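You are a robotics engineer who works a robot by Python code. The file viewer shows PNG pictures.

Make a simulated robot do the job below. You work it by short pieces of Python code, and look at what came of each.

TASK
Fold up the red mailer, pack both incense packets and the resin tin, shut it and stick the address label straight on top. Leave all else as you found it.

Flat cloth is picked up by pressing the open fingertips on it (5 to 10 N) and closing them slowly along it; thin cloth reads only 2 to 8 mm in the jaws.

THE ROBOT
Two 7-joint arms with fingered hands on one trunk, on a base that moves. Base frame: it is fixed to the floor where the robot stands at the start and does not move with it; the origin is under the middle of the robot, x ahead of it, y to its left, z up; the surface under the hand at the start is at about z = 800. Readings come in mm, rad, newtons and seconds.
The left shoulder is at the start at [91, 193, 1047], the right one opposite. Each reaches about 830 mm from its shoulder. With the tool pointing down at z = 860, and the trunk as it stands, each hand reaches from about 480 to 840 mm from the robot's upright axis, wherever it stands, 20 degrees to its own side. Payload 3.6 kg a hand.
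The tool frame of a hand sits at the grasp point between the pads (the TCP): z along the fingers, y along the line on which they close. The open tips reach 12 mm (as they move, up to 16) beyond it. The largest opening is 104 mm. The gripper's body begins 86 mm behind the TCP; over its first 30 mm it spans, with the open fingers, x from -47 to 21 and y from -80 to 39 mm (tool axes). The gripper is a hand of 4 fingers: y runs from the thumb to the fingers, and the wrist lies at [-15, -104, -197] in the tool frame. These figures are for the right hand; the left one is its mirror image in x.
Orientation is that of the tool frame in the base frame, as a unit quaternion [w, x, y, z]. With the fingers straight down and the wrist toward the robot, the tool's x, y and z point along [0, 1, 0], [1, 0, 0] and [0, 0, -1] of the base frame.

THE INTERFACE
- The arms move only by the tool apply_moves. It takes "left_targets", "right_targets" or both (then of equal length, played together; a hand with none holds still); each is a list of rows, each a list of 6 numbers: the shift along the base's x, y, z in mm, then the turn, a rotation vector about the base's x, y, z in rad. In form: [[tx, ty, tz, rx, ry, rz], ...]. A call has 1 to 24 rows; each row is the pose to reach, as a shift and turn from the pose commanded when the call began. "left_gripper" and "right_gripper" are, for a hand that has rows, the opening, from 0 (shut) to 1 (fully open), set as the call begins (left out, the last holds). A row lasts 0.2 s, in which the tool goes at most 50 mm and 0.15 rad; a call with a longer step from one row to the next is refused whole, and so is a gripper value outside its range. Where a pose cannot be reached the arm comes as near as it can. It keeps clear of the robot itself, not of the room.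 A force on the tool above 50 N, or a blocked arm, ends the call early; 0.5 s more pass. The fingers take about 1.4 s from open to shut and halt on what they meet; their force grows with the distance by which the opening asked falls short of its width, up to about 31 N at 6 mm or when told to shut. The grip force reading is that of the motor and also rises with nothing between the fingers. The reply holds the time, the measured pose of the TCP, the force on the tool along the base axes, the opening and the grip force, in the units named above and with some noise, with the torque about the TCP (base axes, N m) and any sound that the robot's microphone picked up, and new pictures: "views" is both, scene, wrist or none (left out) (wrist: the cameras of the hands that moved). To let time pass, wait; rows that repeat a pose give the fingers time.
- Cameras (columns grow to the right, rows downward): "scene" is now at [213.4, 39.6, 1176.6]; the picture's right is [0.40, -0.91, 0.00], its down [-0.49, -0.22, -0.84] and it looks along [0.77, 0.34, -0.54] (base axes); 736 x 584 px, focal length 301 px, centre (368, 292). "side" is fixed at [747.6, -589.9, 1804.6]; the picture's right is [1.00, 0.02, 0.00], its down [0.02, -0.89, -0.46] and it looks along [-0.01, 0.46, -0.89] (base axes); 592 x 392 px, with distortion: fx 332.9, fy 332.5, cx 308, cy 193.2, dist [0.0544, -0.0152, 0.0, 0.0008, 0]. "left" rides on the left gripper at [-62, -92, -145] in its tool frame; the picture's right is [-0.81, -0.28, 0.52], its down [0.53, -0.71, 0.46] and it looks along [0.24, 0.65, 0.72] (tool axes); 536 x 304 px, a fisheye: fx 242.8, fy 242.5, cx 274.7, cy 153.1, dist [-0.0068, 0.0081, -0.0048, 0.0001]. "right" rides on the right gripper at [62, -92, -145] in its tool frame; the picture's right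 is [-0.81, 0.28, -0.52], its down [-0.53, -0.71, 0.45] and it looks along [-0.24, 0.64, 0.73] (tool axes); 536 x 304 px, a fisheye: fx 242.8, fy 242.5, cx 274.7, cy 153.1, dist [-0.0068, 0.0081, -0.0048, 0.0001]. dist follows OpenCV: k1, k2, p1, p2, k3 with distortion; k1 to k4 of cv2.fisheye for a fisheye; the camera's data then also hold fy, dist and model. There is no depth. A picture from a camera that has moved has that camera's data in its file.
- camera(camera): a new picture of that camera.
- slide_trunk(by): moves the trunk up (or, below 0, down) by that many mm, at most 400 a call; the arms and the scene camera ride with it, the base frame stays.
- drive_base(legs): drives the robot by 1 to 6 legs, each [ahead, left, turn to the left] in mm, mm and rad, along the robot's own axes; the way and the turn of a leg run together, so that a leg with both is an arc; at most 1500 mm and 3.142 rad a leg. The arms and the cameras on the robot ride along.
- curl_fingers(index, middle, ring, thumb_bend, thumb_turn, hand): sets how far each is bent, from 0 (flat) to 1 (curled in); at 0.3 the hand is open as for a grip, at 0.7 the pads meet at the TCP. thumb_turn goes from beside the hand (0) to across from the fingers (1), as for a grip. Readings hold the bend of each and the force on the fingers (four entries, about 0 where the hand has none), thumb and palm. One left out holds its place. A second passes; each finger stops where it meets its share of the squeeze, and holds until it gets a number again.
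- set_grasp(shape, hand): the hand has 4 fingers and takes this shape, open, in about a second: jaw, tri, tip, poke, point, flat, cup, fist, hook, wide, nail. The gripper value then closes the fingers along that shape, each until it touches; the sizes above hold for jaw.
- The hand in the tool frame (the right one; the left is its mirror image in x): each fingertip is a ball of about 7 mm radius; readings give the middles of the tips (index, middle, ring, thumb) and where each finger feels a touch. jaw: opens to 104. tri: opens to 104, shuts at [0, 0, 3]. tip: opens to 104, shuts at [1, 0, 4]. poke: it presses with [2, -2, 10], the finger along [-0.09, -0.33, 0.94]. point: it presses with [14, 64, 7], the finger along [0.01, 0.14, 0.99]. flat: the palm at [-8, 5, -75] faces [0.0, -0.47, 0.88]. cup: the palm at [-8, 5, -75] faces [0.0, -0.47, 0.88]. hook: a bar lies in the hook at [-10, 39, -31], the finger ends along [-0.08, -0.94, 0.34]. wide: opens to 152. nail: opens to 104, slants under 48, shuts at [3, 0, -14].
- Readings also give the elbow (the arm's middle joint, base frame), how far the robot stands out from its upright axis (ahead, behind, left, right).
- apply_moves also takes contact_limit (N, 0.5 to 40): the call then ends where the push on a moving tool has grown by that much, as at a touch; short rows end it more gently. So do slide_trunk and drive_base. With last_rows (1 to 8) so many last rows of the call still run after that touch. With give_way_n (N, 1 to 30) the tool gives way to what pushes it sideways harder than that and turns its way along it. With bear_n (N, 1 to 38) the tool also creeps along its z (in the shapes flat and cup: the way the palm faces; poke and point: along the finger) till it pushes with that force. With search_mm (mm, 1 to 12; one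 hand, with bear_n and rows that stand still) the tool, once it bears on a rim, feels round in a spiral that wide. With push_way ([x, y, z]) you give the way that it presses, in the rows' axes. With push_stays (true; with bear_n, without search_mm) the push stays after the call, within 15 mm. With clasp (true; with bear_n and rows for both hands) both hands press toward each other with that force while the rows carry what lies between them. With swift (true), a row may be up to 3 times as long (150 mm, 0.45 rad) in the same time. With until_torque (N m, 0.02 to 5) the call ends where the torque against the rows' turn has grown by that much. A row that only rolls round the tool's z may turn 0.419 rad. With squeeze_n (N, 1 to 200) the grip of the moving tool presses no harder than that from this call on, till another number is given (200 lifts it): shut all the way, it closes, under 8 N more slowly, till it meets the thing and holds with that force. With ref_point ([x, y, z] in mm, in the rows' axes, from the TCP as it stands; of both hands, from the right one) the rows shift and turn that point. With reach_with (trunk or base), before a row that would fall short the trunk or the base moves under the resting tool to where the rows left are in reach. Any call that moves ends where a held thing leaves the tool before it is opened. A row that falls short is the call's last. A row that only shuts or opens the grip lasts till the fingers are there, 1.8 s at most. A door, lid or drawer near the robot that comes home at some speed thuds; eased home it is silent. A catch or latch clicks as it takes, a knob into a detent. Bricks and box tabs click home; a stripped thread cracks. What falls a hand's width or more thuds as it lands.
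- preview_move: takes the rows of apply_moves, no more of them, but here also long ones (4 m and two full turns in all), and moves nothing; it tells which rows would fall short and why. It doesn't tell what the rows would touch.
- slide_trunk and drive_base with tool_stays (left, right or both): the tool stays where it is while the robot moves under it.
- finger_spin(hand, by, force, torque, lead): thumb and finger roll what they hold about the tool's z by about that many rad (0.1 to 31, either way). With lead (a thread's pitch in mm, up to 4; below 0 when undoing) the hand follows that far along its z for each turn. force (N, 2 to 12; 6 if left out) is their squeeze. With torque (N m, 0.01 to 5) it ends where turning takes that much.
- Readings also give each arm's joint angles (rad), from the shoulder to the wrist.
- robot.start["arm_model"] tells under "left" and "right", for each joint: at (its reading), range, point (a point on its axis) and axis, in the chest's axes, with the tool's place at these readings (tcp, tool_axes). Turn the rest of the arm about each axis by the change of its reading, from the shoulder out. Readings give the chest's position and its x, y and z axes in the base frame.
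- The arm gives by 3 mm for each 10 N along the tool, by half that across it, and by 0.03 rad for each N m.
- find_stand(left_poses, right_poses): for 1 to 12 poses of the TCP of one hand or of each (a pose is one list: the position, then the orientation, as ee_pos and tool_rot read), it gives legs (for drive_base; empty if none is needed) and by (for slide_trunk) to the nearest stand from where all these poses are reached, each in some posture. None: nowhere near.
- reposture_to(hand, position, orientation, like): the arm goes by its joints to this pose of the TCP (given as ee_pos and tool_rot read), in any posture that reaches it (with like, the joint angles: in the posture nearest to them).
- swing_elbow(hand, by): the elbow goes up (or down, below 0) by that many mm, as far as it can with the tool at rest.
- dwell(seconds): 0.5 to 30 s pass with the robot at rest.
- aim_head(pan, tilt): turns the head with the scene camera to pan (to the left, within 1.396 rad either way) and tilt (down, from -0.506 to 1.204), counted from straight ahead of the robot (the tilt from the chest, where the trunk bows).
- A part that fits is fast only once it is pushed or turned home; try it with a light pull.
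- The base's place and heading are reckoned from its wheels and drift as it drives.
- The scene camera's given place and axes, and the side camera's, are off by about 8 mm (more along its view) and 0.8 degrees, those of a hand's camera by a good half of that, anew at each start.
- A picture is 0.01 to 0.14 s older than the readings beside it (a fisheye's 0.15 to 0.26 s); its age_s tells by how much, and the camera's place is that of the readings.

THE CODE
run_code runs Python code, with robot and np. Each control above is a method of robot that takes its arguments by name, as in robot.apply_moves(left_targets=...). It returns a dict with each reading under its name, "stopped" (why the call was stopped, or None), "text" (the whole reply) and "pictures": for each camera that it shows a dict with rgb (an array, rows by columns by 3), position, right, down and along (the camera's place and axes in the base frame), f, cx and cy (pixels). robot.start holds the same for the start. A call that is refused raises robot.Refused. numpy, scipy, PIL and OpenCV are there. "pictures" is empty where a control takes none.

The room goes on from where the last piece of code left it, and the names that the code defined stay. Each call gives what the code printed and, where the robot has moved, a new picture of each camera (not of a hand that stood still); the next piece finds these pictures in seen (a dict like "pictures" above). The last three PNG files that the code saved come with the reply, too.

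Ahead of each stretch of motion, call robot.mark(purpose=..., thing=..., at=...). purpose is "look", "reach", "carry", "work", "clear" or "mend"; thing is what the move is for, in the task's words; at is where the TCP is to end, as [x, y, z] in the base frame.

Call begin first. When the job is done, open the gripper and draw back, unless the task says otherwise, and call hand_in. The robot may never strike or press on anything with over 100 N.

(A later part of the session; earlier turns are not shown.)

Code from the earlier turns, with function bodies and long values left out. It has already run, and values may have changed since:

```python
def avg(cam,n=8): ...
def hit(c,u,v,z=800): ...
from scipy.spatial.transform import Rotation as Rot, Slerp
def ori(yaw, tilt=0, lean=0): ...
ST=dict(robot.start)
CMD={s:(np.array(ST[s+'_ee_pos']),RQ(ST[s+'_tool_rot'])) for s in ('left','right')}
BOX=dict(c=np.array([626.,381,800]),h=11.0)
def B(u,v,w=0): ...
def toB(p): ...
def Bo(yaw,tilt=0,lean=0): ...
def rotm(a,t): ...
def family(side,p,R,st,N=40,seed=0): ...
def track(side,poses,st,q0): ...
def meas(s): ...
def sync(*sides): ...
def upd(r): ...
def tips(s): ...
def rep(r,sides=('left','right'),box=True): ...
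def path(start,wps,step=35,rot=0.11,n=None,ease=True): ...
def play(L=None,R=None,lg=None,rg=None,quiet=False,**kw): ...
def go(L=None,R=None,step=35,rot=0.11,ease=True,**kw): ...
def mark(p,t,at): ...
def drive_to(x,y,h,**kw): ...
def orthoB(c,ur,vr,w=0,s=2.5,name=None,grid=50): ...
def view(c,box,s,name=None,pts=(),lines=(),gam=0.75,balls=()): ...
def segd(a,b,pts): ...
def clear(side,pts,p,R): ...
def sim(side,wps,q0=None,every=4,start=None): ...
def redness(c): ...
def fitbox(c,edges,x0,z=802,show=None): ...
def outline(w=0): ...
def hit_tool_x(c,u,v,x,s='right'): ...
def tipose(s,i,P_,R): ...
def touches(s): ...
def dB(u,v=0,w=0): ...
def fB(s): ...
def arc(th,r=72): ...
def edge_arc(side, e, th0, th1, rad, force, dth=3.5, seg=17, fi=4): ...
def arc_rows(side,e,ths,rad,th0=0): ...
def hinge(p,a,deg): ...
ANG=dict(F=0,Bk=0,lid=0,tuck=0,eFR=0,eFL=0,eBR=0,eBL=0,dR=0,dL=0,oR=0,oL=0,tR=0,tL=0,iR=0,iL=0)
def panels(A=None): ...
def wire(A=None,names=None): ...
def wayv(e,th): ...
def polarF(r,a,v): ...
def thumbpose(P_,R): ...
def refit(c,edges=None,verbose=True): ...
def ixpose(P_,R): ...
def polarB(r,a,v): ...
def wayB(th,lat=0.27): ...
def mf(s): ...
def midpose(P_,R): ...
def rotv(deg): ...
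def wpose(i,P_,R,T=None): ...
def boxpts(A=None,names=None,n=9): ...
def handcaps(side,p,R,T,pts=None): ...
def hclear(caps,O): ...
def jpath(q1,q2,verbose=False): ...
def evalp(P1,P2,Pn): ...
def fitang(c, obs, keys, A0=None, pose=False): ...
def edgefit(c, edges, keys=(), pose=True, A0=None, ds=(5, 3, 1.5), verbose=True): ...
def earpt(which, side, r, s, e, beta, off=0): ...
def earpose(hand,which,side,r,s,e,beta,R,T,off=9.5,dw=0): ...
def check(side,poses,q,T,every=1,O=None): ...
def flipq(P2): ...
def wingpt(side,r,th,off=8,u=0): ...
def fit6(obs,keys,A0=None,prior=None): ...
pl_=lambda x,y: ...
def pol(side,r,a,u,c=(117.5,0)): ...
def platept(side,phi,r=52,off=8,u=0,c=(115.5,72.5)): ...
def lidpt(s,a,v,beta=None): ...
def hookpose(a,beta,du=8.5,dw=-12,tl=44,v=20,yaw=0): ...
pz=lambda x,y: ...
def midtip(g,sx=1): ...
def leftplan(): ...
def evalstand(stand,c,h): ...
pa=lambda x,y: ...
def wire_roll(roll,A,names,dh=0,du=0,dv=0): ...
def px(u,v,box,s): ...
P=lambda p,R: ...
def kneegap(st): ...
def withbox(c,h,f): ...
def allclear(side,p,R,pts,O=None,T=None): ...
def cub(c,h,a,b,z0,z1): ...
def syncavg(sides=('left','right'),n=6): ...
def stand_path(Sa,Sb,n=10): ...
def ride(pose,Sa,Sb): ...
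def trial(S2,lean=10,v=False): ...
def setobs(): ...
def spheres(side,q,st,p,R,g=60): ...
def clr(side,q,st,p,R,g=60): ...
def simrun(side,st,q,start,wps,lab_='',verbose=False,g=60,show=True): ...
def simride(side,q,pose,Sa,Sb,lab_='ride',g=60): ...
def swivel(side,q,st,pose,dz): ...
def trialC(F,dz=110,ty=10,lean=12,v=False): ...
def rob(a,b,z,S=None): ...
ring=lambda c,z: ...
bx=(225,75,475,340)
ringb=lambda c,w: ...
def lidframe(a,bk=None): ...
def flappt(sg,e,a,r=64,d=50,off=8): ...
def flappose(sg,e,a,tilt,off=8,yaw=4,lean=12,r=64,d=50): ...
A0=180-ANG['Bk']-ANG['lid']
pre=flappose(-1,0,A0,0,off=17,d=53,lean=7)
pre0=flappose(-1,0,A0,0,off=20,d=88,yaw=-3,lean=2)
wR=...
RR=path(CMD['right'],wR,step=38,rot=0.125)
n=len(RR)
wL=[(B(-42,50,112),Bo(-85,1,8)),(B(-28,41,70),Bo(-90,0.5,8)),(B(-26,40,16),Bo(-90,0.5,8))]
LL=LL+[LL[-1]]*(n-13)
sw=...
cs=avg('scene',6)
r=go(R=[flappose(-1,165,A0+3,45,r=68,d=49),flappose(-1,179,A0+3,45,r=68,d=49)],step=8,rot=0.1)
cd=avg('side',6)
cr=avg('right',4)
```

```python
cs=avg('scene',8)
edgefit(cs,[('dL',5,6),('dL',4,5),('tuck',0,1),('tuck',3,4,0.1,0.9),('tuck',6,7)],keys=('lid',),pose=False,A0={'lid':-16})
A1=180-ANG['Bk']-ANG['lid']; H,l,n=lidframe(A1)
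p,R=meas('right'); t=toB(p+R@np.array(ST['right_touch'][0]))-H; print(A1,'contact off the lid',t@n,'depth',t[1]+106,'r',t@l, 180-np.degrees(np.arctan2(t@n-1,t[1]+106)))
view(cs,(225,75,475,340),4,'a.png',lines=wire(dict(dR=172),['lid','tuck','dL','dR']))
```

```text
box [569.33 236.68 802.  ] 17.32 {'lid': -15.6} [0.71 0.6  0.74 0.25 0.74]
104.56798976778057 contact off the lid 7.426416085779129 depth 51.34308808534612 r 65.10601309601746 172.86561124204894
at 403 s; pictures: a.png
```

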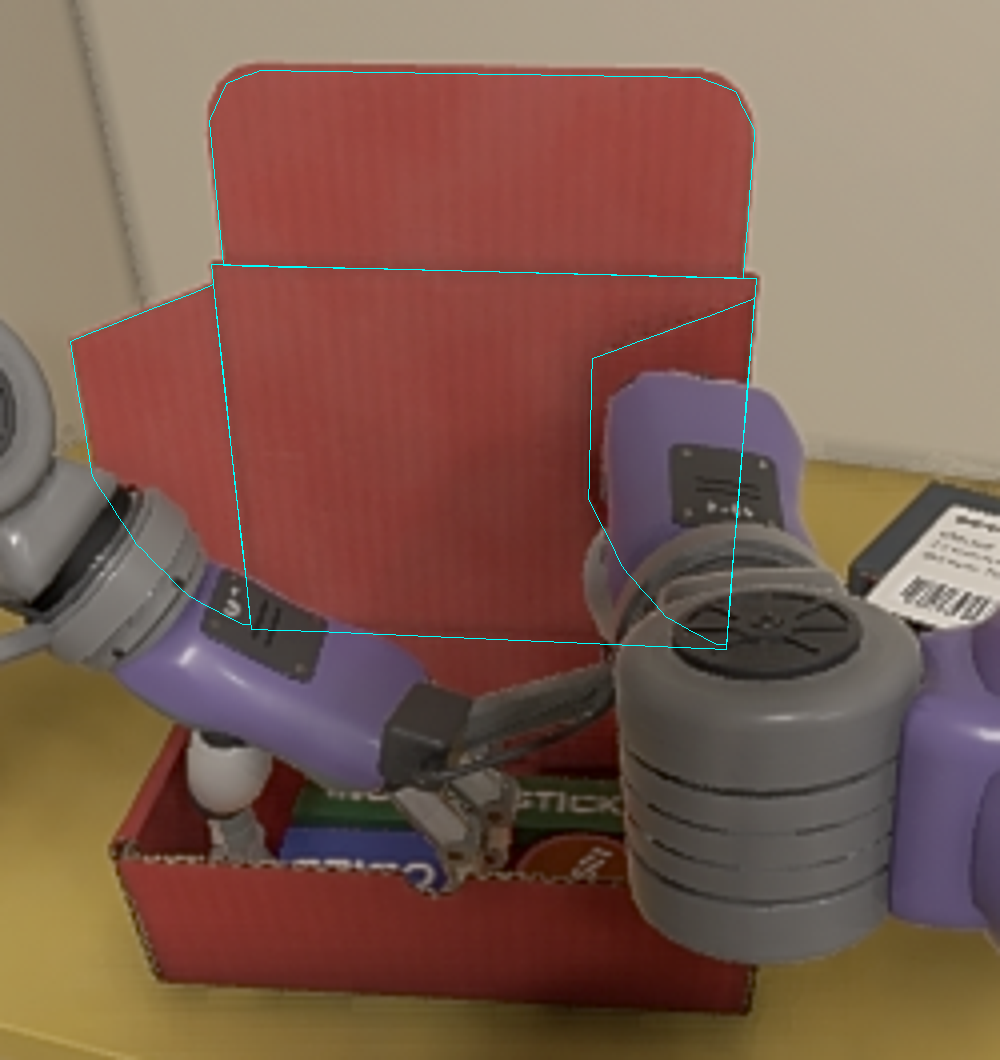

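```python
csq=seen['scene']
cs_prev=csq
for z in (874,876):
    print(z,[toB(hit(cs,*px(*uv,(240,220),6.2),z)).round(1).tolist() for uv in [(1060,447),(1099,452),(1043,97),(1072,95),(70,412),(108,398),(262,66),(280,62)]])
Rh=Bo(-5,-2.5,35)
TI=np.array([[6,30,4],[-11,30,4],[-28,31,0],[0,-30,3.]])
def holdpose(v=-116,w=80.5,u=22): return (B(u,v,w)-Rh@TI[0],Rh)
print([toB(holdpose()[0]+Rh@t).round(1).tolist() for t in TI])
back=[flappose(-1,183,A0+3,45,r=68,d=49)]+[flappose(-1,e,A0+da,t,r=68,d=d,lean=ln) for e,t,da,ln,d in ((150,42,2,13,50),(120,33,0,17,51),(92,22,0,22,53))]+[(holdpose(-124,112,18)[0],Bo(-5,4,32)),holdpose(-116,92)]
ANG['dR']=92; ANG['lid']=-11; setobs()
q=simrun('right',ST,ST['right_joint angles'],CMD['right'],back+[holdpose()],'to hold',g=45,verbose=True)
```

```text
874 [[-68.8, -110.1, 72.0], [-69.8, -118.9, 72.0], [77.8, -108.9, 72.0], [79.5, -117.2, 72.0], [-74.7, 117.8, 72.0], [-69.2, 110.7, 72.0], [76.7, 116.9, 72.0], [79.3, 112.3, 72.0]]
876 [[-71.0, -109.9, 74.0], [-71.9, -118.6, 74.0], [74.6, -108.7, 74.0], [76.3, -116.9, 74.0], [-76.9, 116.4, 74.0], [-71.4, 109.4, 74.0], [73.5, 115.6, 74.0], [76.1, 111.0, 74.0]]
[[22.0, -116.0, 80.5], [20.4, -129.8, 70.8], [19.7, -146.1, 64.2], [-38.3, -116.2, 80.5]]
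0 True [630. 187. 924.] [ 488. -201. 1021.] [ 2.1  0.5 -1.7  2.   0.  -1.4  1.8] {'card': 64, 'blk': 102, 'hd': 431, 'armbox': 61, 'handbox': -5, 'tab': 128, 'wall': 447, 'lim': 52}
1 True [614. 171. 929.] [ 487. -219. 1026.] [ 2.1  0.6 -1.6  2.1  0.1 -1.4  1.8] {'card': 69, 'blk': 109, 'hd': 444, 'armbox': 77, 'handbox': -6, 'tab': 140, 'wall': 464, 'lim': 43}
2 True [606. 155. 932.] [ 483. -242. 1033.] [ 2.1  0.7 -1.6  2.1  0.2 -1.4  1.8] {'card': 76, 'blk': 110, 'hd': 463, 'armbox': 94, 'handbox': 1, 'tab': 153, 'wall': 483, 'lim': 37}
3 True [605. 138. 935.] [ 477. -267. 1041.] [ 2.2  0.7 -1.5  2.2  0.4 -1.3  1.7] {'card': 87, 'blk': 107, 'hd': 487, 'armbox': 112, 'handbox': -4, 'tab': 162, 'wall': 499, 'lim': 36}
4 True [606. 125. 938.] [ 470. -288. 1049.] [ 2.2  0.8 -1.5  2.1  0.6 -1.2  1.7] {'card': 89, 'blk': 104, 'hd': 510, 'armbox': 124, 'handbox': 2, 'tab': 169, 'wall': 513, 'lim': 38}
5 True [602. 117. 933.] [ 464. -301. 1049.] [ 2.2  0.9 -1.5  2.1  0.7 -1.1  1.7] {'card': 90, 'blk': 101, 'hd': 527, 'armbox': 126, 'handbox': 8, 'tab': 171, 'wall': 521, 'lim': 40}
6 True [597. 112. 924.] [ 460. -310. 1047.] [ 2.2  0.9 -1.5  2.1  0.8 -1.1  1.7] {'card': 85, 'blk': 97, 'hd': 540, 'armbox': 127, 'handbox': 13, 'tab': 169, 'wall': 526, 'lim': 43}
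7 True [596. 110. 914.] [ 459. -313. 1044.] [ 2.1  0.9 -1.5  2.   1.  -1.   1.6] {'card': 74, 'blk': 85, 'hd': 550, 'armbox': 124, 'handbox': 17, 'tab': 166, 'wall': 527, 'lim': 47}
8 True [597. 118. 902.] [ 461. -307. 1039.] [ 2.1  0.9 -1.5  2.   1.  -1.   1.6] {'card': 66, 'blk': 73, 'hd': 550, 'armbox': 113, 'handbox': 15, 'tab': 161, 'wall': 520, 'lim': 53}
9 True [597. 119. 884.] [ 462. -306. 1031.] [ 2.1  0.9 -1.5  2.   1.  -0.9  1.6] {'card': 58, 'blk': 64, 'hd': 551, 'armbox': 108, 'handbox': 0, 'tab': 152, 'wall': 518, 'lim': 55}
to hold True 10 {'card': 58, 'blk': 64, 'hd': 431, 'armbox': 61, 'handbox': -6, 'tab': 128, 'wall': 447, 'lim': 36} q [ 2.1  0.9 -1.5  2.   1.  -0.9  1.6] el [ 462. -306. 1031.]
at 403 s; pictures: none, as the robot has not moved
```

```python
mark('reach','red mailer: top of its right wall, to hold it',holdpose(-115.5,80.5)[0])
pp=[flappose(-1,181,A0+3,45,r=68,d=49),flappose(-1,184,A0+3,45,r=68,d=49)]
pp+=path(pp[-1],back[1:-1]+[holdpose(-115.5,88)],step=25,rot=0.115)
r=play(R=pp)
cs=avg('scene',8); cd=avg('side',6); cr=avg('right',8)
p,R=meas('right'); TP=[p+R@np.array(t) for t in ST['right_fingertips']]; print([toB(t).round(1).tolist() for t in TP])
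view(cs,(320,120,500,345),4.5,'a.png',lines=wire(dict(dR=90),['dR','tR']),balls=TP)
view(cd,(240,30,330,160),7,'b.png')
view(cr,(100,0,420,304),3.4,'c.png',gam=0.7,lines=wire(dict(dR=90),['dR','tR']),balls=TP)
```

```text
>> right joints allow a turn about the tool's z of: [2.269, -0.524]
 right: t=406.8 p=[596.1 118.5 891.9] box=[  -9.6 -120.8   89.9] err=[-0.9 -1.   0.8] 0.005 F=[-0.7, -0.2, 0.4] gap=44.5 g=0.0 ff=[0.1, 0.0, 0.1, 0.1, 0.0, 0.1]
     q=[2.133, 0.878, -1.485, 1.976, 1.054, -0.946, 1.611] elbow=[462.8, -305.8, 1033.8]
[[20.3, -116.5, 88.3], [17.8, -130.1, 79.6], [18.1, -145.8, 73.6], [-39.3, -115.8, 89.2]]
at 407 s; pictures: scene, right, side, a.png, b.png, c.png
```

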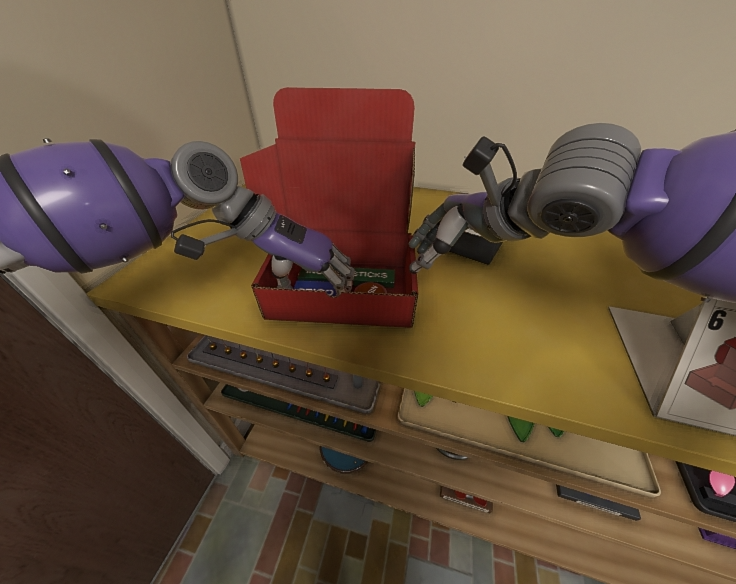

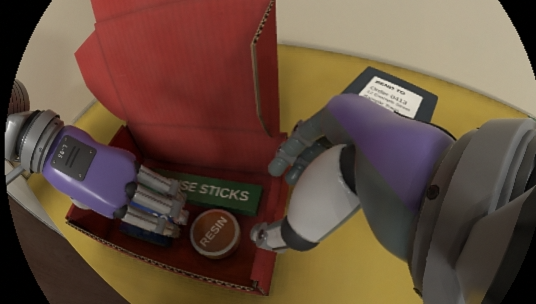

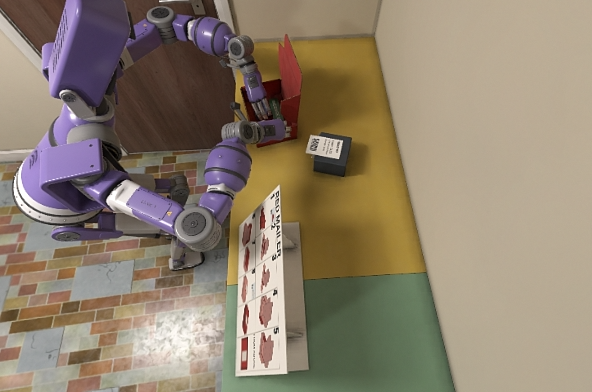

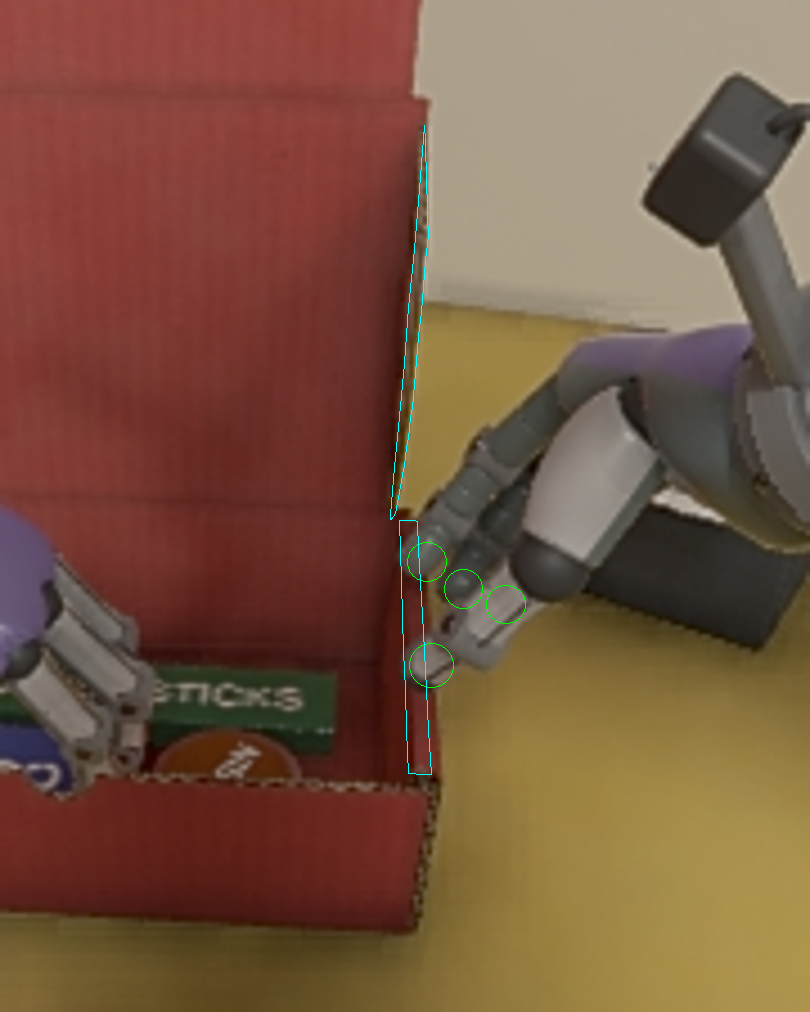

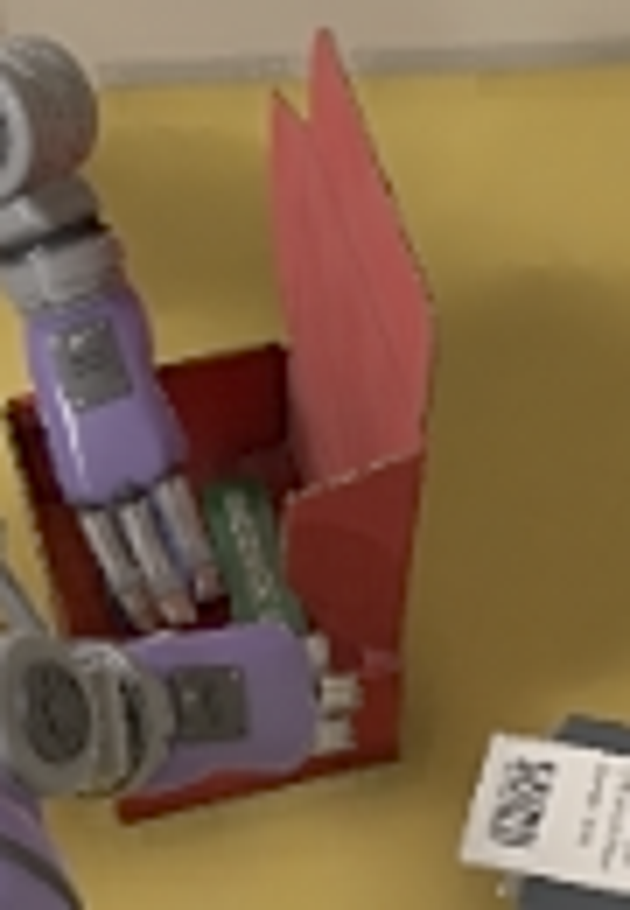

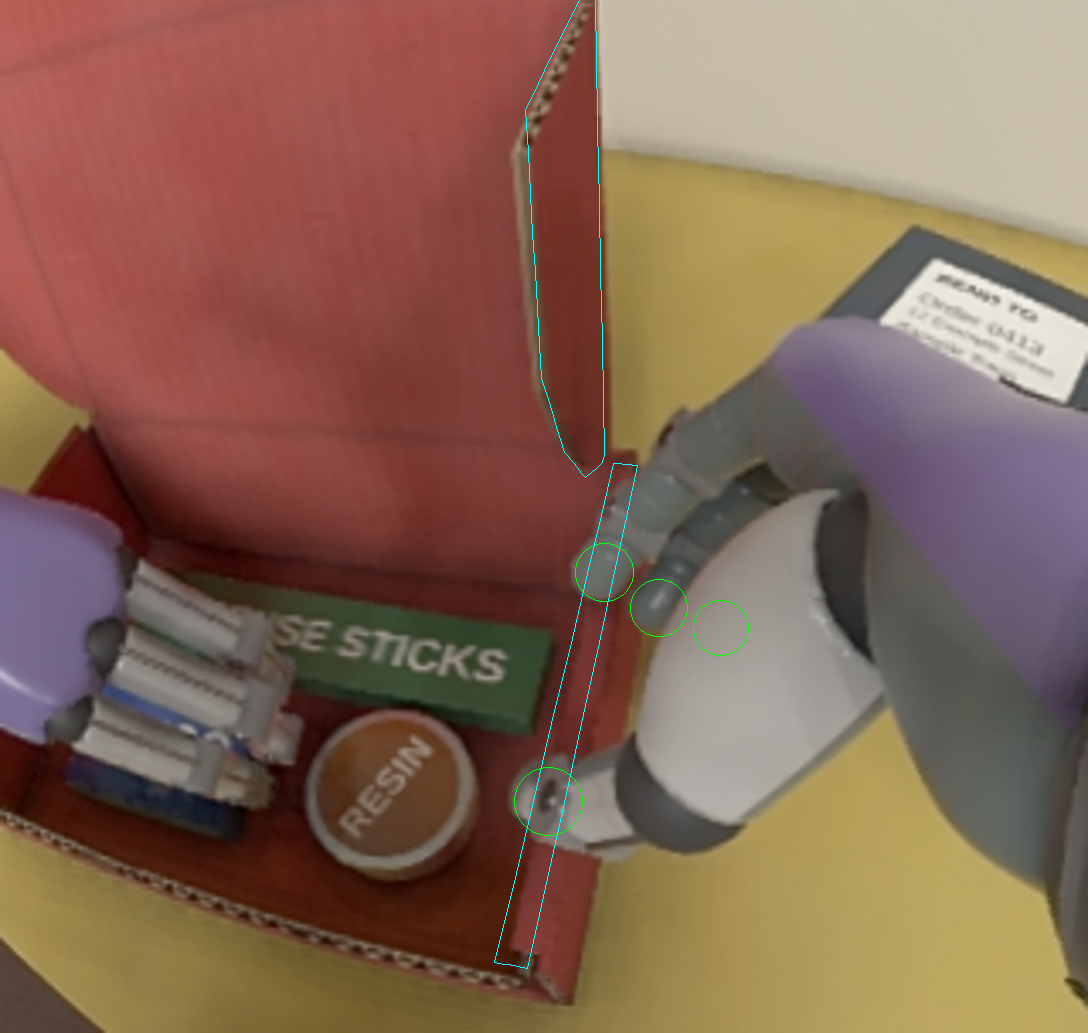

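```python
sync('right'); p0,R_=CMD['right']
mark('work','red mailer: hold it down by its right wall',p0-[0,0,9])
r=play(R=[(p0+dB(1,0.3,-4),R_)]+[(p0+dB(1,0.3,-6),R_)]*5,bear_n=18,push_way=[0,0,-1],push_stays=True)
p,R=meas('right'); TP=[p+R@np.array(t) for t in ST['right_fingertips']]; print([toB(t).round(1).tolist() for t in TP])
print([None if t is None else toB(p+R@np.array(t)).round(1).tolist() for t in ST['right_touch']])
cs=avg('scene',8); cr=avg('right',8)
view(cs,(360,200,470,335),7,'a.png',gam=0.6)
view(cr,(200,100,380,304),5,'c.png',gam=0.7)
```

```text
>> right joints allow a turn about the tool's z of: [2.269, -0.524]
 right: t=408.5 p=[598.4 117.6 883.5] box=[  -7.7 -122.3   81.5] err=[0. 0. 0.] 0.000 F=[-0.9, -5.7, 17.8] gap=45.7 g=0.0 ff=[0.8, 0.0, 0.0, 0.0, 18.4, 0.0]
     q=[2.108, 0.883, -1.484, 1.962, 1.047, -0.916, 1.593] elbow=[463.8, -307.0, 1030.5]
     right_mean force [0.18, -5.82, 17.87]
     right_still pressing with 18
     right_touch [[0.9, 30.4, 11.3], None, None, [-2.5, -34.0, 10.7]]
[[22.2, -117.8, 80.0], [19.8, -131.3, 71.2], [20.2, -147.0, 65.0], [-38.4, -116.8, 81.9]]
[[22.8, -117.6, 71.5], None, None, [-41.7, -115.3, 72.9]]
at 409 s; pictures: scene, right, side, a.png, c.png
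```

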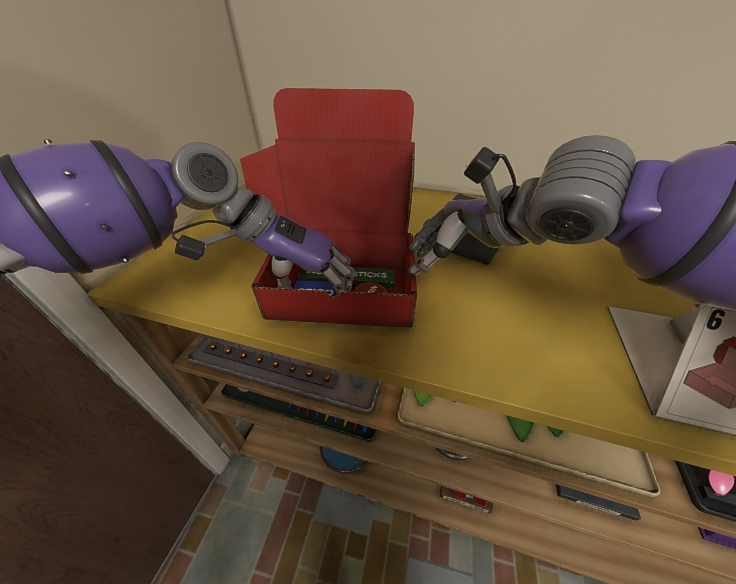

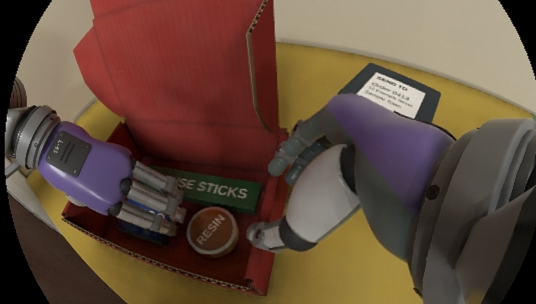

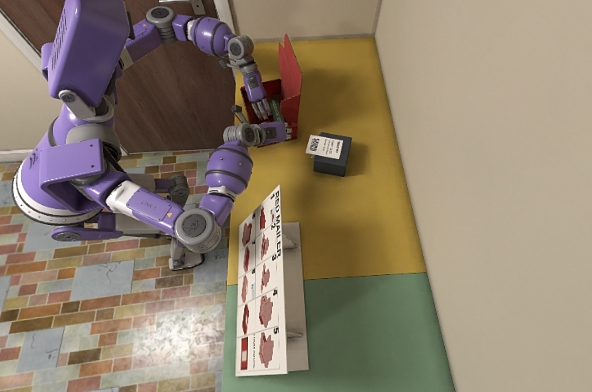

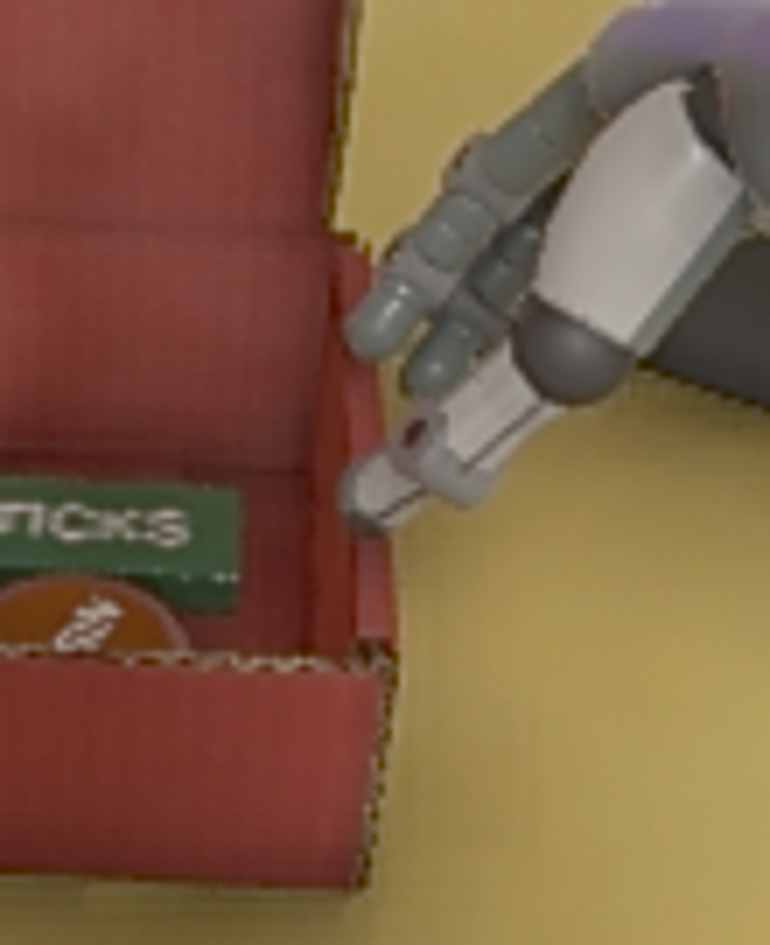

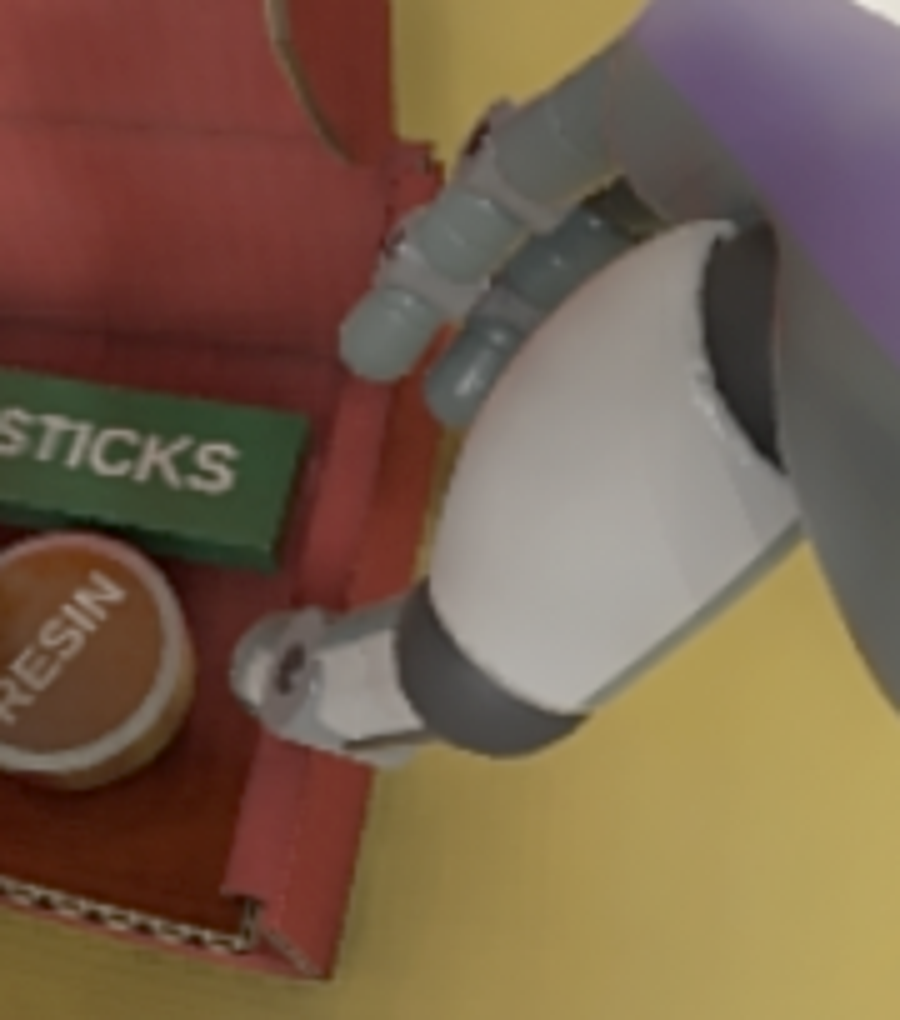

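```python
sync('right'); p0,R_=CMD['right']
dR_=Rot.from_rotvec(dB(0,1,0)*np.radians(1.5)).as_matrix()
print((dR_@R_@TI[0]-R_@TI[0]).round(2))
r=play(R=[(p0+dB(0,-1.5,-0.7),dR_@R_)]*5,bear_n=25,push_way=[0,0,-1],push_stays=True)
p,R=meas('right')
print([None if t is None else toB(p+R@np.array(t)).round(1).tolist() for t in ST['right_touch']])
rep(r,['left'])
cs=avg('scene',8)
view(cs,(360,200,470,335),7,'a.png',gam=0.6)
```

```text
[-0.04 -0.01 -0.8 ]
  >> right joints allow a turn about the tool's z of: [2.269, -0.524]
 right: t=410.0 p=[598.3 117.4 884.8] box=[  -7.9 -122.5   82.8] err=[0. 0. 0.] 0.000 F=[-1.8, -3.5, 25.8] gap=43.7 g=0.1 ff=[13.6, 0.0, 0.1, 0.0, 11.2, 0.0]
     q=[2.105, 0.881, -1.48, 1.958, 1.052, -0.923, 1.6] elbow=[462.7, -307.1, 1026.0]
     right_mean force [-1.48, -3.94, 24.42]
     right_still pressing with 25
     right_touch [[2.9, 30.9, 12.0], None, None, [-3.9, -32.8, 12.1]]
[[23.3, -116.0, 73.0], None, None, [-40.8, -115.4, 72.6]]
  >> right joints allow a turn about the tool's z of: [2.269, -0.524]
 left: t=410.0 p=[532.4 266.1 816.2] box=[-26.5  39.1  14.2] err=[-0.7 -0.4 -1.1] 0.008 F=[-0.6, 1.1, 15.2] gap=68.0 g=10.2 ff=[5.6, 3.1, 12.9, 0.1, 10.4, 0.0]
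     q=[2.066, 0.764, -1.494, 1.527, 1.946, -1.028, -1.044] elbow=[211.0, 453.4, 1016.7]
     left_mean force [0.6, 0.55, 15.11]
     left_still pressing with 16
     left_touch [[-5.8, 37.6, 5.0], [10.3, 37.2, 3.0], [29.2, 37.2, 5.2], [0.6, -37.2, 2.6]]
at 410 s; pictures: scene, side, a.png
```

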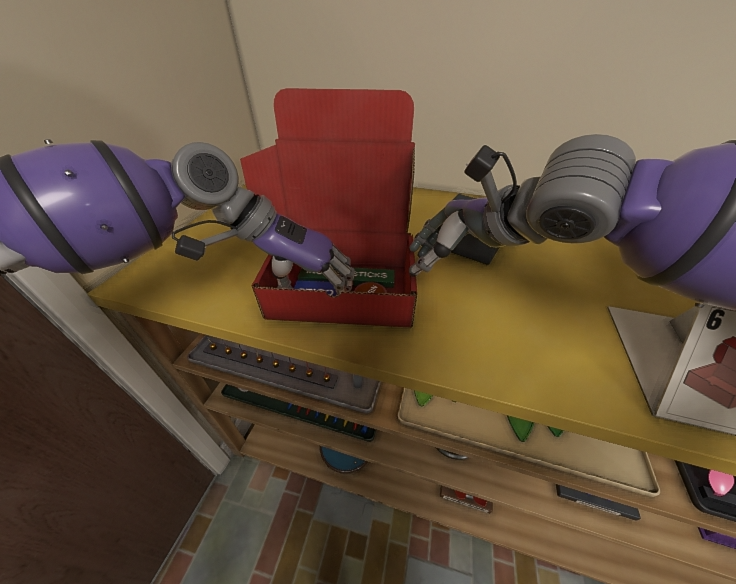

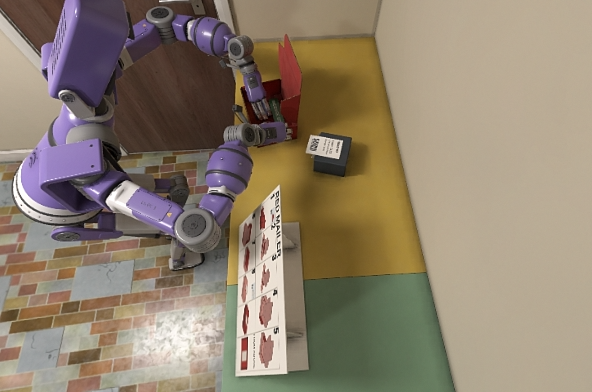

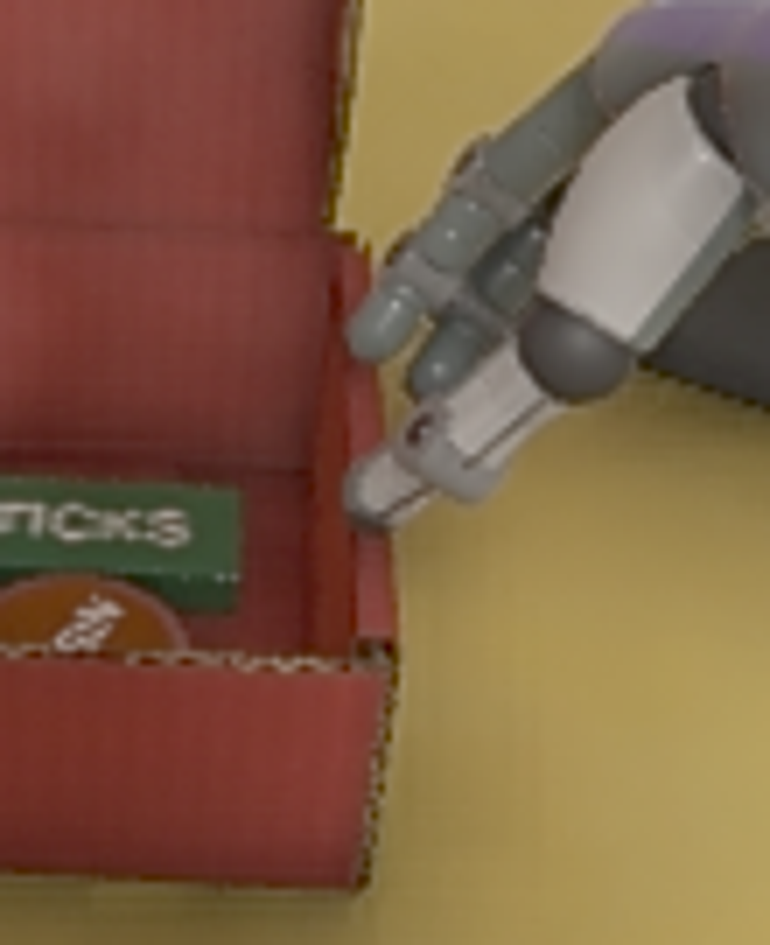

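```python
edgefit(cs,[('dL',5,6),('dL',4,5,0.1,0.5),('tuck',0,1),('tuck',3,4,0.1,0.9),('tuck',6,7)],keys=('lid',),pose=False,A0={'lid':-11})
A0=180-ANG['Bk']-ANG['lid']; setobs()
pl,Rl=meas('left'); CMD['left']=(pl-[0,0,4],Rl)
up=(B(-30,42,106),Bo(-86,1,5))
preL=flappose(1,0,A0,0,off=17,d=52,lean=8,r=68); pre0L=flappose(1,0,A0,0,off=20,d=90,yaw=-5,lean=3,r=68)
wl=[(B(-25,110,128),Bo(-55,0,0)),(B(15,188,138),Bo(-22,0,0)),pre0L,preL]
q=simrun('left',ST,ST['left_joint angles'],CMD['left'],[up]+wl,'to flap',g=50,verbose=False)
swL=[flappose(1,e,A0-da,t,r=68,d=49,lean=ln) for e,t,da,ln in ((0,0,0,8),(20,2,3,9),(45,10,5,10),(70,20,3,12),(95,30,0,12),(120,39,0,12),(150,44,-2,12),(168,45,-3,12),(184,45,-3,12))]
q=simrun('left',ST,q,preL,swL,'sweep',g=45)
print(A0)
```

```text
box [569.33 236.68 802.  ] 17.32 {'lid': -12.2} [0.73 0.55 0.75 0.53 0.73]
to flap True 18 {'card': 406, 'blk': 184, 'hd': 61, 'armbox': 66, 'handbox': 3, 'tab': 141, 'wall': 82, 'lim': 53} q [ 2.4  0.8 -1.7  1.4  1.4 -1.1  0.7] el [ 194.  457. 1101.]
sweep True 9 {'card': 421, 'blk': 221, 'hd': 61, 'armbox': 49, 'handbox': -5, 'tab': 122, 'wall': 69, 'lim': 34} q [ 2.1  0.9 -1.7  2.  -0.1 -1.   1.8] el [ 175.  471. 1024.]
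101.2294481011139
at 410 s; pictures: none, as the robot has not moved
```

```python
mark('clear','incense coils packet',up[0])
r=play(L=[(pl+[0,0,-1],Rl),(pl+[0,0,2],Rl)]+path((pl+[0,0,2],Rl),[up],step=26),lg=84/152,quiet=True)
mark('reach','red mailer: left dust flap',preL[0])
r=go(L=wl,rot=0.125,lg=45/152); rep(r,['right'])
cs=avg('scene',6); cd=avg('side',6); cl=avg('left',6)
p,R=meas('left'); TP=[p+R@np.array(t) for t in ST['left_fingertips']]; print([toB(t).round(1).tolist() for t in TP], flappt(1,0,A0,68,52,0))
view(cs,(180,60,520,345),3.4,'a.png',lines=wire(dict(dR=91),['dL','F','dR']),balls=TP)
view(cl,(0,0,536,304),2.2,'c.png',gam=0.7)
```

```text
>> left joints allow a turn about the tool's z of: [1.222, -1.571]
 left: t=416.7 p=[591.8 414.6 933.9] box=[ 74.4 163.2 131.9] err=[ 0.9  1.1 -5.6] 0.033 F=[-0.5, 0.0, 0.1] gap=45.8 g=0.0 ff=[0.1, 0.0, 0.0, 0.0, 0.1, 0.0]
     q=[2.403, 0.812, -1.658, 1.395, 1.447, -1.058, 0.709] elbow=[190.8, 461.8, 1100.0]
  >> left joints allow a turn about the tool's z of: [1.222, -1.571]
 right: t=416.7 p=[598.  117.5 853.3] box=[  -8.1 -122.3   51.3] err=[ -0.3   0.1 -31.5] 0.024 F=[-0.4, -0.2, 0.2] gap=43.9 g=0.0 ff=[0.0, 0.1, 0.0, 0.0, 0.1, 0.0]
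     q=[2.044, 0.869, -1.504, 1.944, 0.991, -0.892, 1.611] elbow=[464.2, -304.3, 1016.7]
     right_still pressing with 25
[[104.8, 159.3, 128.4], [103.6, 175.2, 125.5], [102.1, 192.0, 125.1], [44.1, 161.4, 129.3]] [ 86.98 158.   137.69]
at 417 s; pictures: scene, right, left, side, a.png, c.png
```

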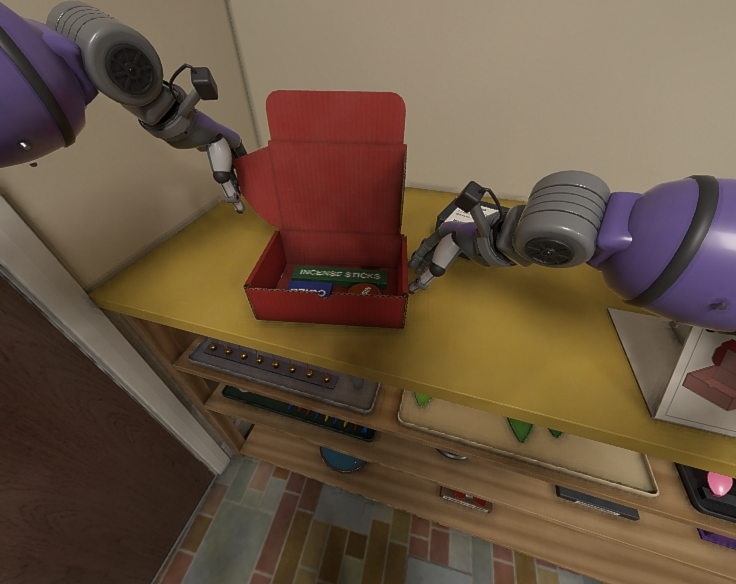

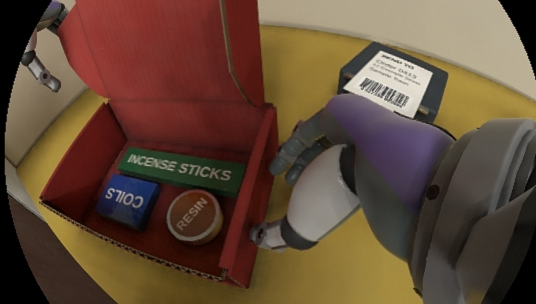

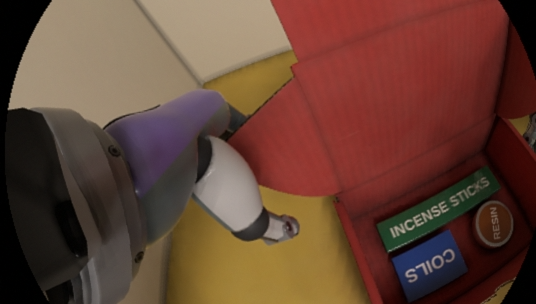

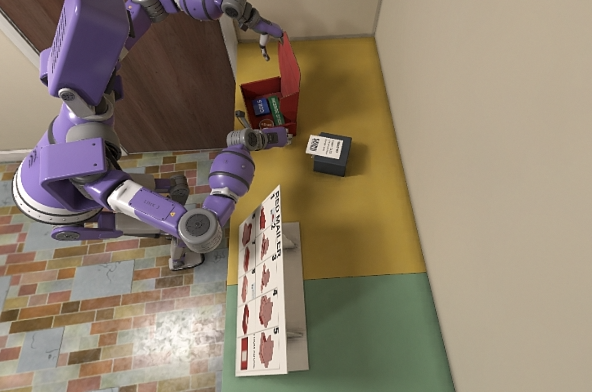

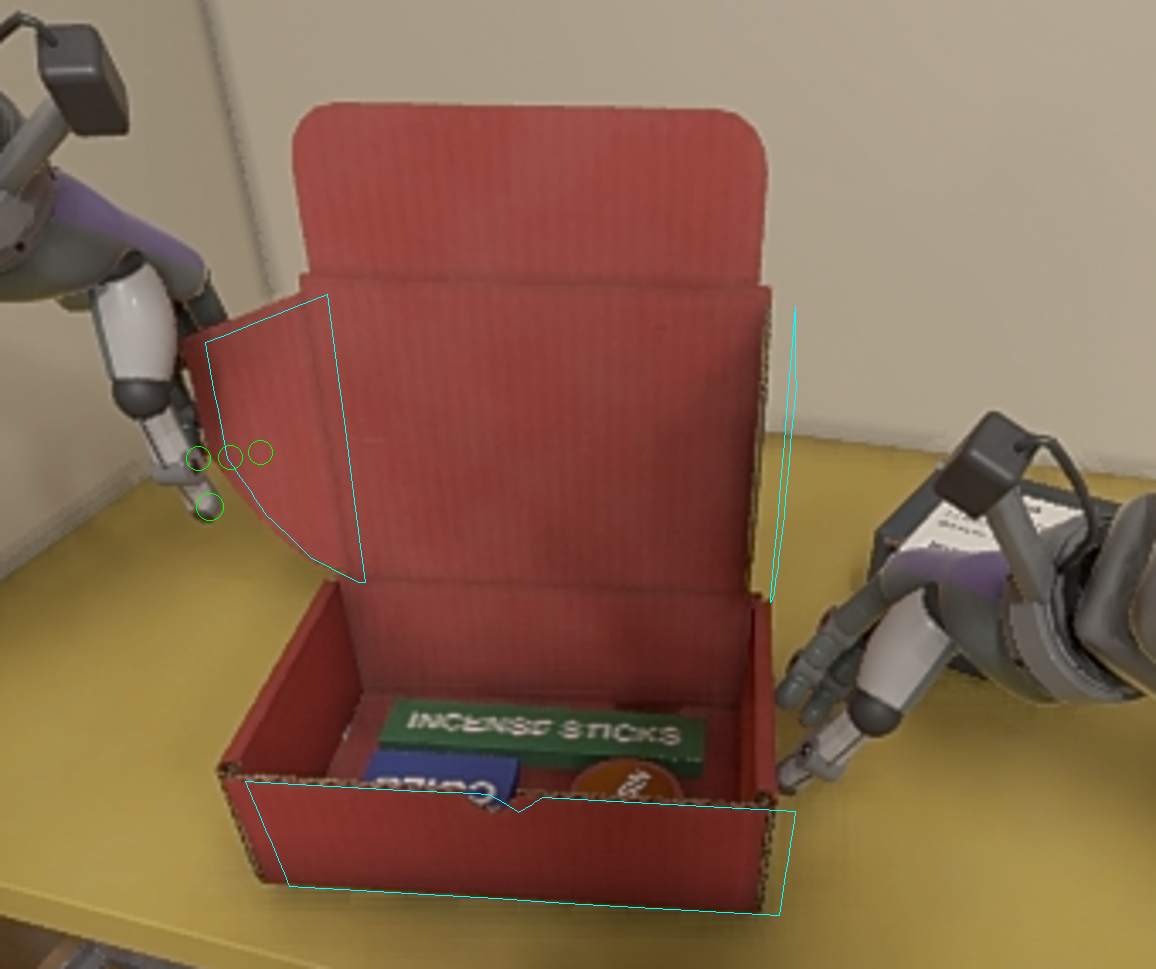

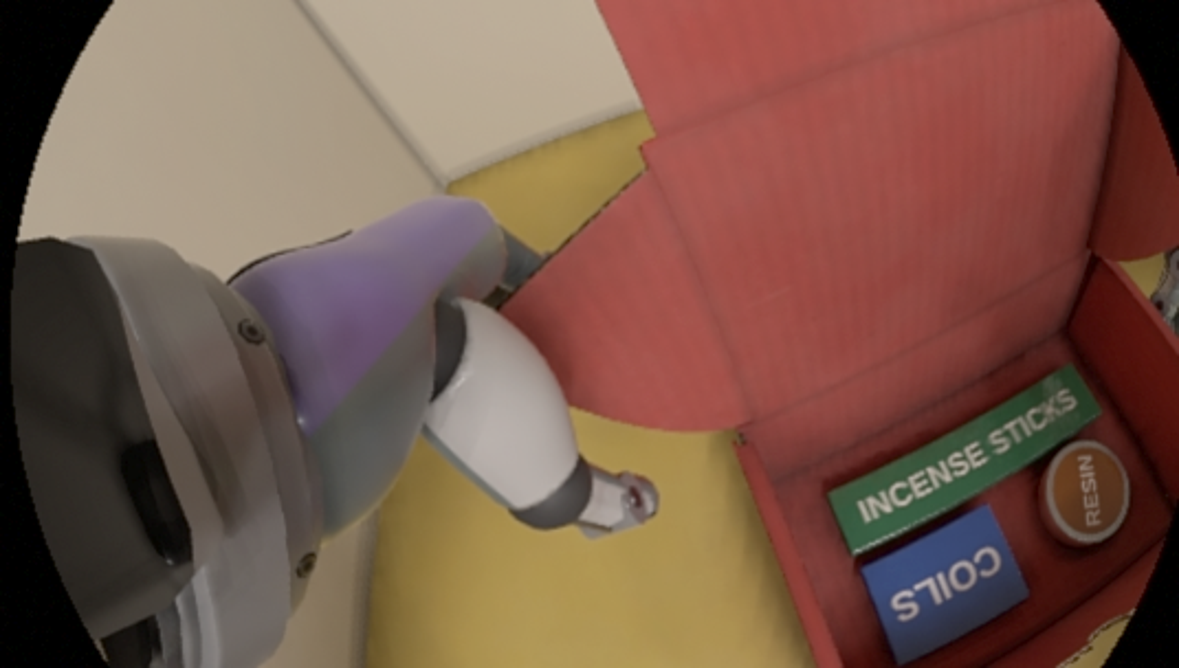

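```python
cs=avg('scene',10)
BOX['c']=BOX['c']+dB(0,12,0)
E10=[('base',0,1,0.05,0.9),('dL',5,6,0.4,0.9),('dL',2,3),('tuck',0,1),('tuck',3,4,0.1,0.9),('tuck',6,7),('oL',0,1),('oR',0,1),('lid',0,1,0.2,0.9)]
edgefit(cs,E10,keys=('Bk','lid'))
A0=180-ANG['Bk']-ANG['lid']; setobs()
view(cs,bx,4.4,'a.png',lines=wire(None,['F','Bk','lid','oR','oL','dR','dL','tuck'])+[ringb((-22,-52),18)])
sync()
g=125; Rp=Bo(90,2); mt=midtip(g,1); pR=B(-20,-50,18+9)-Rp@mt; print(toB(pR),toB(pR+Rp@np.array([0,-70,-3.])))
wH=[(CMD['right'][0]+dB(-2,-14,30),Bo(5,0,28)),(B(-28,-150,112),Bo(45,0,12)),(pR+dB(-4,-8,80),Bo(85,2)),(pR+[0,0,5],Rp)]
q=simrun('right',ST,ST['right_joint angles'],CMD['right'],wH,'to tin',g=125,verbose=True)
```

```text
box [566.89 248.85 802.  ] 17.23 {'Bk': 85.4, 'lid': -3.8} [0.73 0.58 0.63 0.76 0.75 0.76 0.22 0.62 0.59]
[ -31.   -119.91   23.31] [ -31.   -189.98   23.86]
0 True [599. 112. 865.] [ 461. -308. 1027.] [ 2.1  0.9 -1.5  1.9  1.1 -0.9  1.5] {'card': 49, 'blk': 31, 'hd': 557, 'armbox': 112, 'handbox': 11, 'tab': 137, 'wall': 517, 'lim': 57}
1 True [600. 107. 876.] [ 460. -311. 1036.] [ 2.1  0.9 -1.5  1.9  1.1 -0.9  1.4] {'card': 50, 'blk': 34, 'hd': 561, 'armbox': 123, 'handbox': 13, 'tab': 150, 'wall': 518, 'lim': 58}
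2 True [600. 103. 884.] [ 460. -311. 1042.] [ 2.2  0.9 -1.5  1.9  1.2 -0.9  1.3] {'card': 51, 'blk': 40, 'hd': 563, 'armbox': 124, 'handbox': 13, 'tab': 160, 'wall': 517, 'lim': 59}
3 True [600. 102. 890.] [ 461. -310. 1047.] [ 2.2  0.9 -1.5  1.9  1.3 -0.9  1.1] {'card': 49, 'blk': 47, 'hd': 567, 'armbox': 124, 'handbox': 14, 'tab': 168, 'wall': 513, 'lim': 62}
4 True [598. 101. 896.] [ 462. -309. 1052.] [ 2.2  0.9 -1.5  1.9  1.3 -0.9  1. ] {'card': 49, 'blk': 54, 'hd': 571, 'armbox': 123, 'handbox': 13, 'tab': 173, 'wall': 508, 'lim': 65}
5 True [596.  99. 902.] [ 463. -306. 1056.] [ 2.2  0.9 -1.5  1.8  1.4 -0.9  0.8] {'card': 48, 'blk': 62, 'hd': 565, 'armbox': 123, 'handbox': 11, 'tab': 177, 'wall': 504, 'lim': 68}
6 True [593.  98. 907.] [ 465. -301. 1059.] [ 2.2  0.9 -1.5  1.8  1.5 -0.9  0.6] {'card': 49, 'blk': 72, 'hd': 555, 'armbox': 122, 'handbox': 2, 'tab': 181, 'wall': 499, 'lim': 71}
7 True [589.  98. 912.] [ 467. -296. 1062.] [ 2.2  0.8 -1.5  1.8  1.6 -1.   0.5] {'card': 50, 'blk': 83, 'hd': 544, 'armbox': 119, 'handbox': -7, 'tab': 183, 'wall': 490, 'lim': 73}
8 True [586.  97. 914.] [ 470. -288. 1064.] [ 2.2  0.8 -1.5  1.7  1.7 -1.   0.3] {'card': 52, 'blk': 93, 'hd': 531, 'armbox': 116, 'handbox': -2, 'tab': 185, 'wall': 482, 'lim': 72}
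9 True [583.  98. 914.] [ 472. -283. 1063.] [ 2.2  0.8 -1.5  1.7  1.7 -1.   0.1] {'card': 52, 'blk': 104, 'hd': 518, 'armbox': 113, 'handbox': -1, 'tab': 184, 'wall': 475, 'lim': 73}
10 True [580. 100. 913.] [ 474. -278. 1060.] [ 2.2  0.8 -1.4  1.7  1.8 -1.1 -0. ] {'card': 51, 'blk': 116, 'hd': 506, 'armbox': 109, 'handbox': -4, 'tab': 181, 'wall': 469, 'lim': 75}
11 True [577. 103. 912.] [ 476. -272. 1057.] [ 2.2  0.8 -1.4  1.6  1.8 -1.1 -0.2] {'card': 52, 'blk': 129, 'hd': 494, 'armbox': 104, 'handbox': -3, 'tab': 178, 'wall': 462, 'lim': 76}
12 True [574. 107. 911.] [ 479. -265. 1054.] [ 2.2  0.7 -1.4  1.6  1.9 -1.1 -0.3] {'card': 54, 'blk': 141, 'hd': 483, 'armbox': 97, 'handbox': 6, 'tab': 175, 'wall': 457, 'lim': 77}
13 True [572. 111. 909.] [ 481. -257. 1052.] [ 2.2  0.7 -1.4  1.6  1.9 -1.1 -0.4] {'card': 52, 'blk': 139, 'hd': 475, 'armbox': 91, 'handbox': 17, 'tab': 172, 'wall': 452, 'lim': 79}
14 True [571. 115. 907.] [ 483. -249. 1050.] [ 2.2  0.7 -1.4  1.6  1.9 -1.2 -0.5] {'card': 50, 'blk': 134, 'hd': 469, 'armbox': 85, 'handbox': 23, 'tab': 170, 'wall': 447, 'lim': 80}
15 True [571. 117. 902.] [ 484. -243. 1047.] [ 2.2  0.7 -1.4  1.5  1.9 -1.2 -0.6] {'card': 49, 'blk': 129, 'hd': 465, 'armbox': 78, 'handbox': 23, 'tab': 167, 'wall': 442, 'lim': 81}
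16 True [572. 120. 883.] [ 485. -240. 1037.] [ 2.1  0.7 -1.4  1.5  1.9 -1.2 -0.7] {'card': 43, 'blk': 126, 'hd': 466, 'armbox': 68, 'handbox': 20, 'tab': 158, 'wall': 439, 'lim': 84}
17 True [572. 123. 857.] [ 485. -237. 1025.] [ 2.1  0.6 -1.4  1.5  1.9 -1.1 -0.7] {'card': 37, 'blk': 123, 'hd': 469, 'armbox': 59, 'handbox': 16, 'tab': 145, 'wall': 436, 'lim': 87}
18 True [573. 125. 830.] [ 484. -232. 1012.] [ 2.   0.6 -1.4  1.5  1.9 -1.1 -0.8] {'card': 31, 'blk': 106, 'hd': 474, 'armbox': 53, 'handbox': 24, 'tab': 129, 'wall': 433, 'lim': 89}
to tin True 19 {'card': 31, 'blk': 31, 'hd': 465, 'armbox': 53, 'handbox': -7, 'tab': 129, 'wall': 433, 'lim': 57} q [ 2.   0.6 -1.4  1.5  1.9 -1.1 -0.8] el [ 484. -232. 1012.]
at 417 s; pictures: a.png
```

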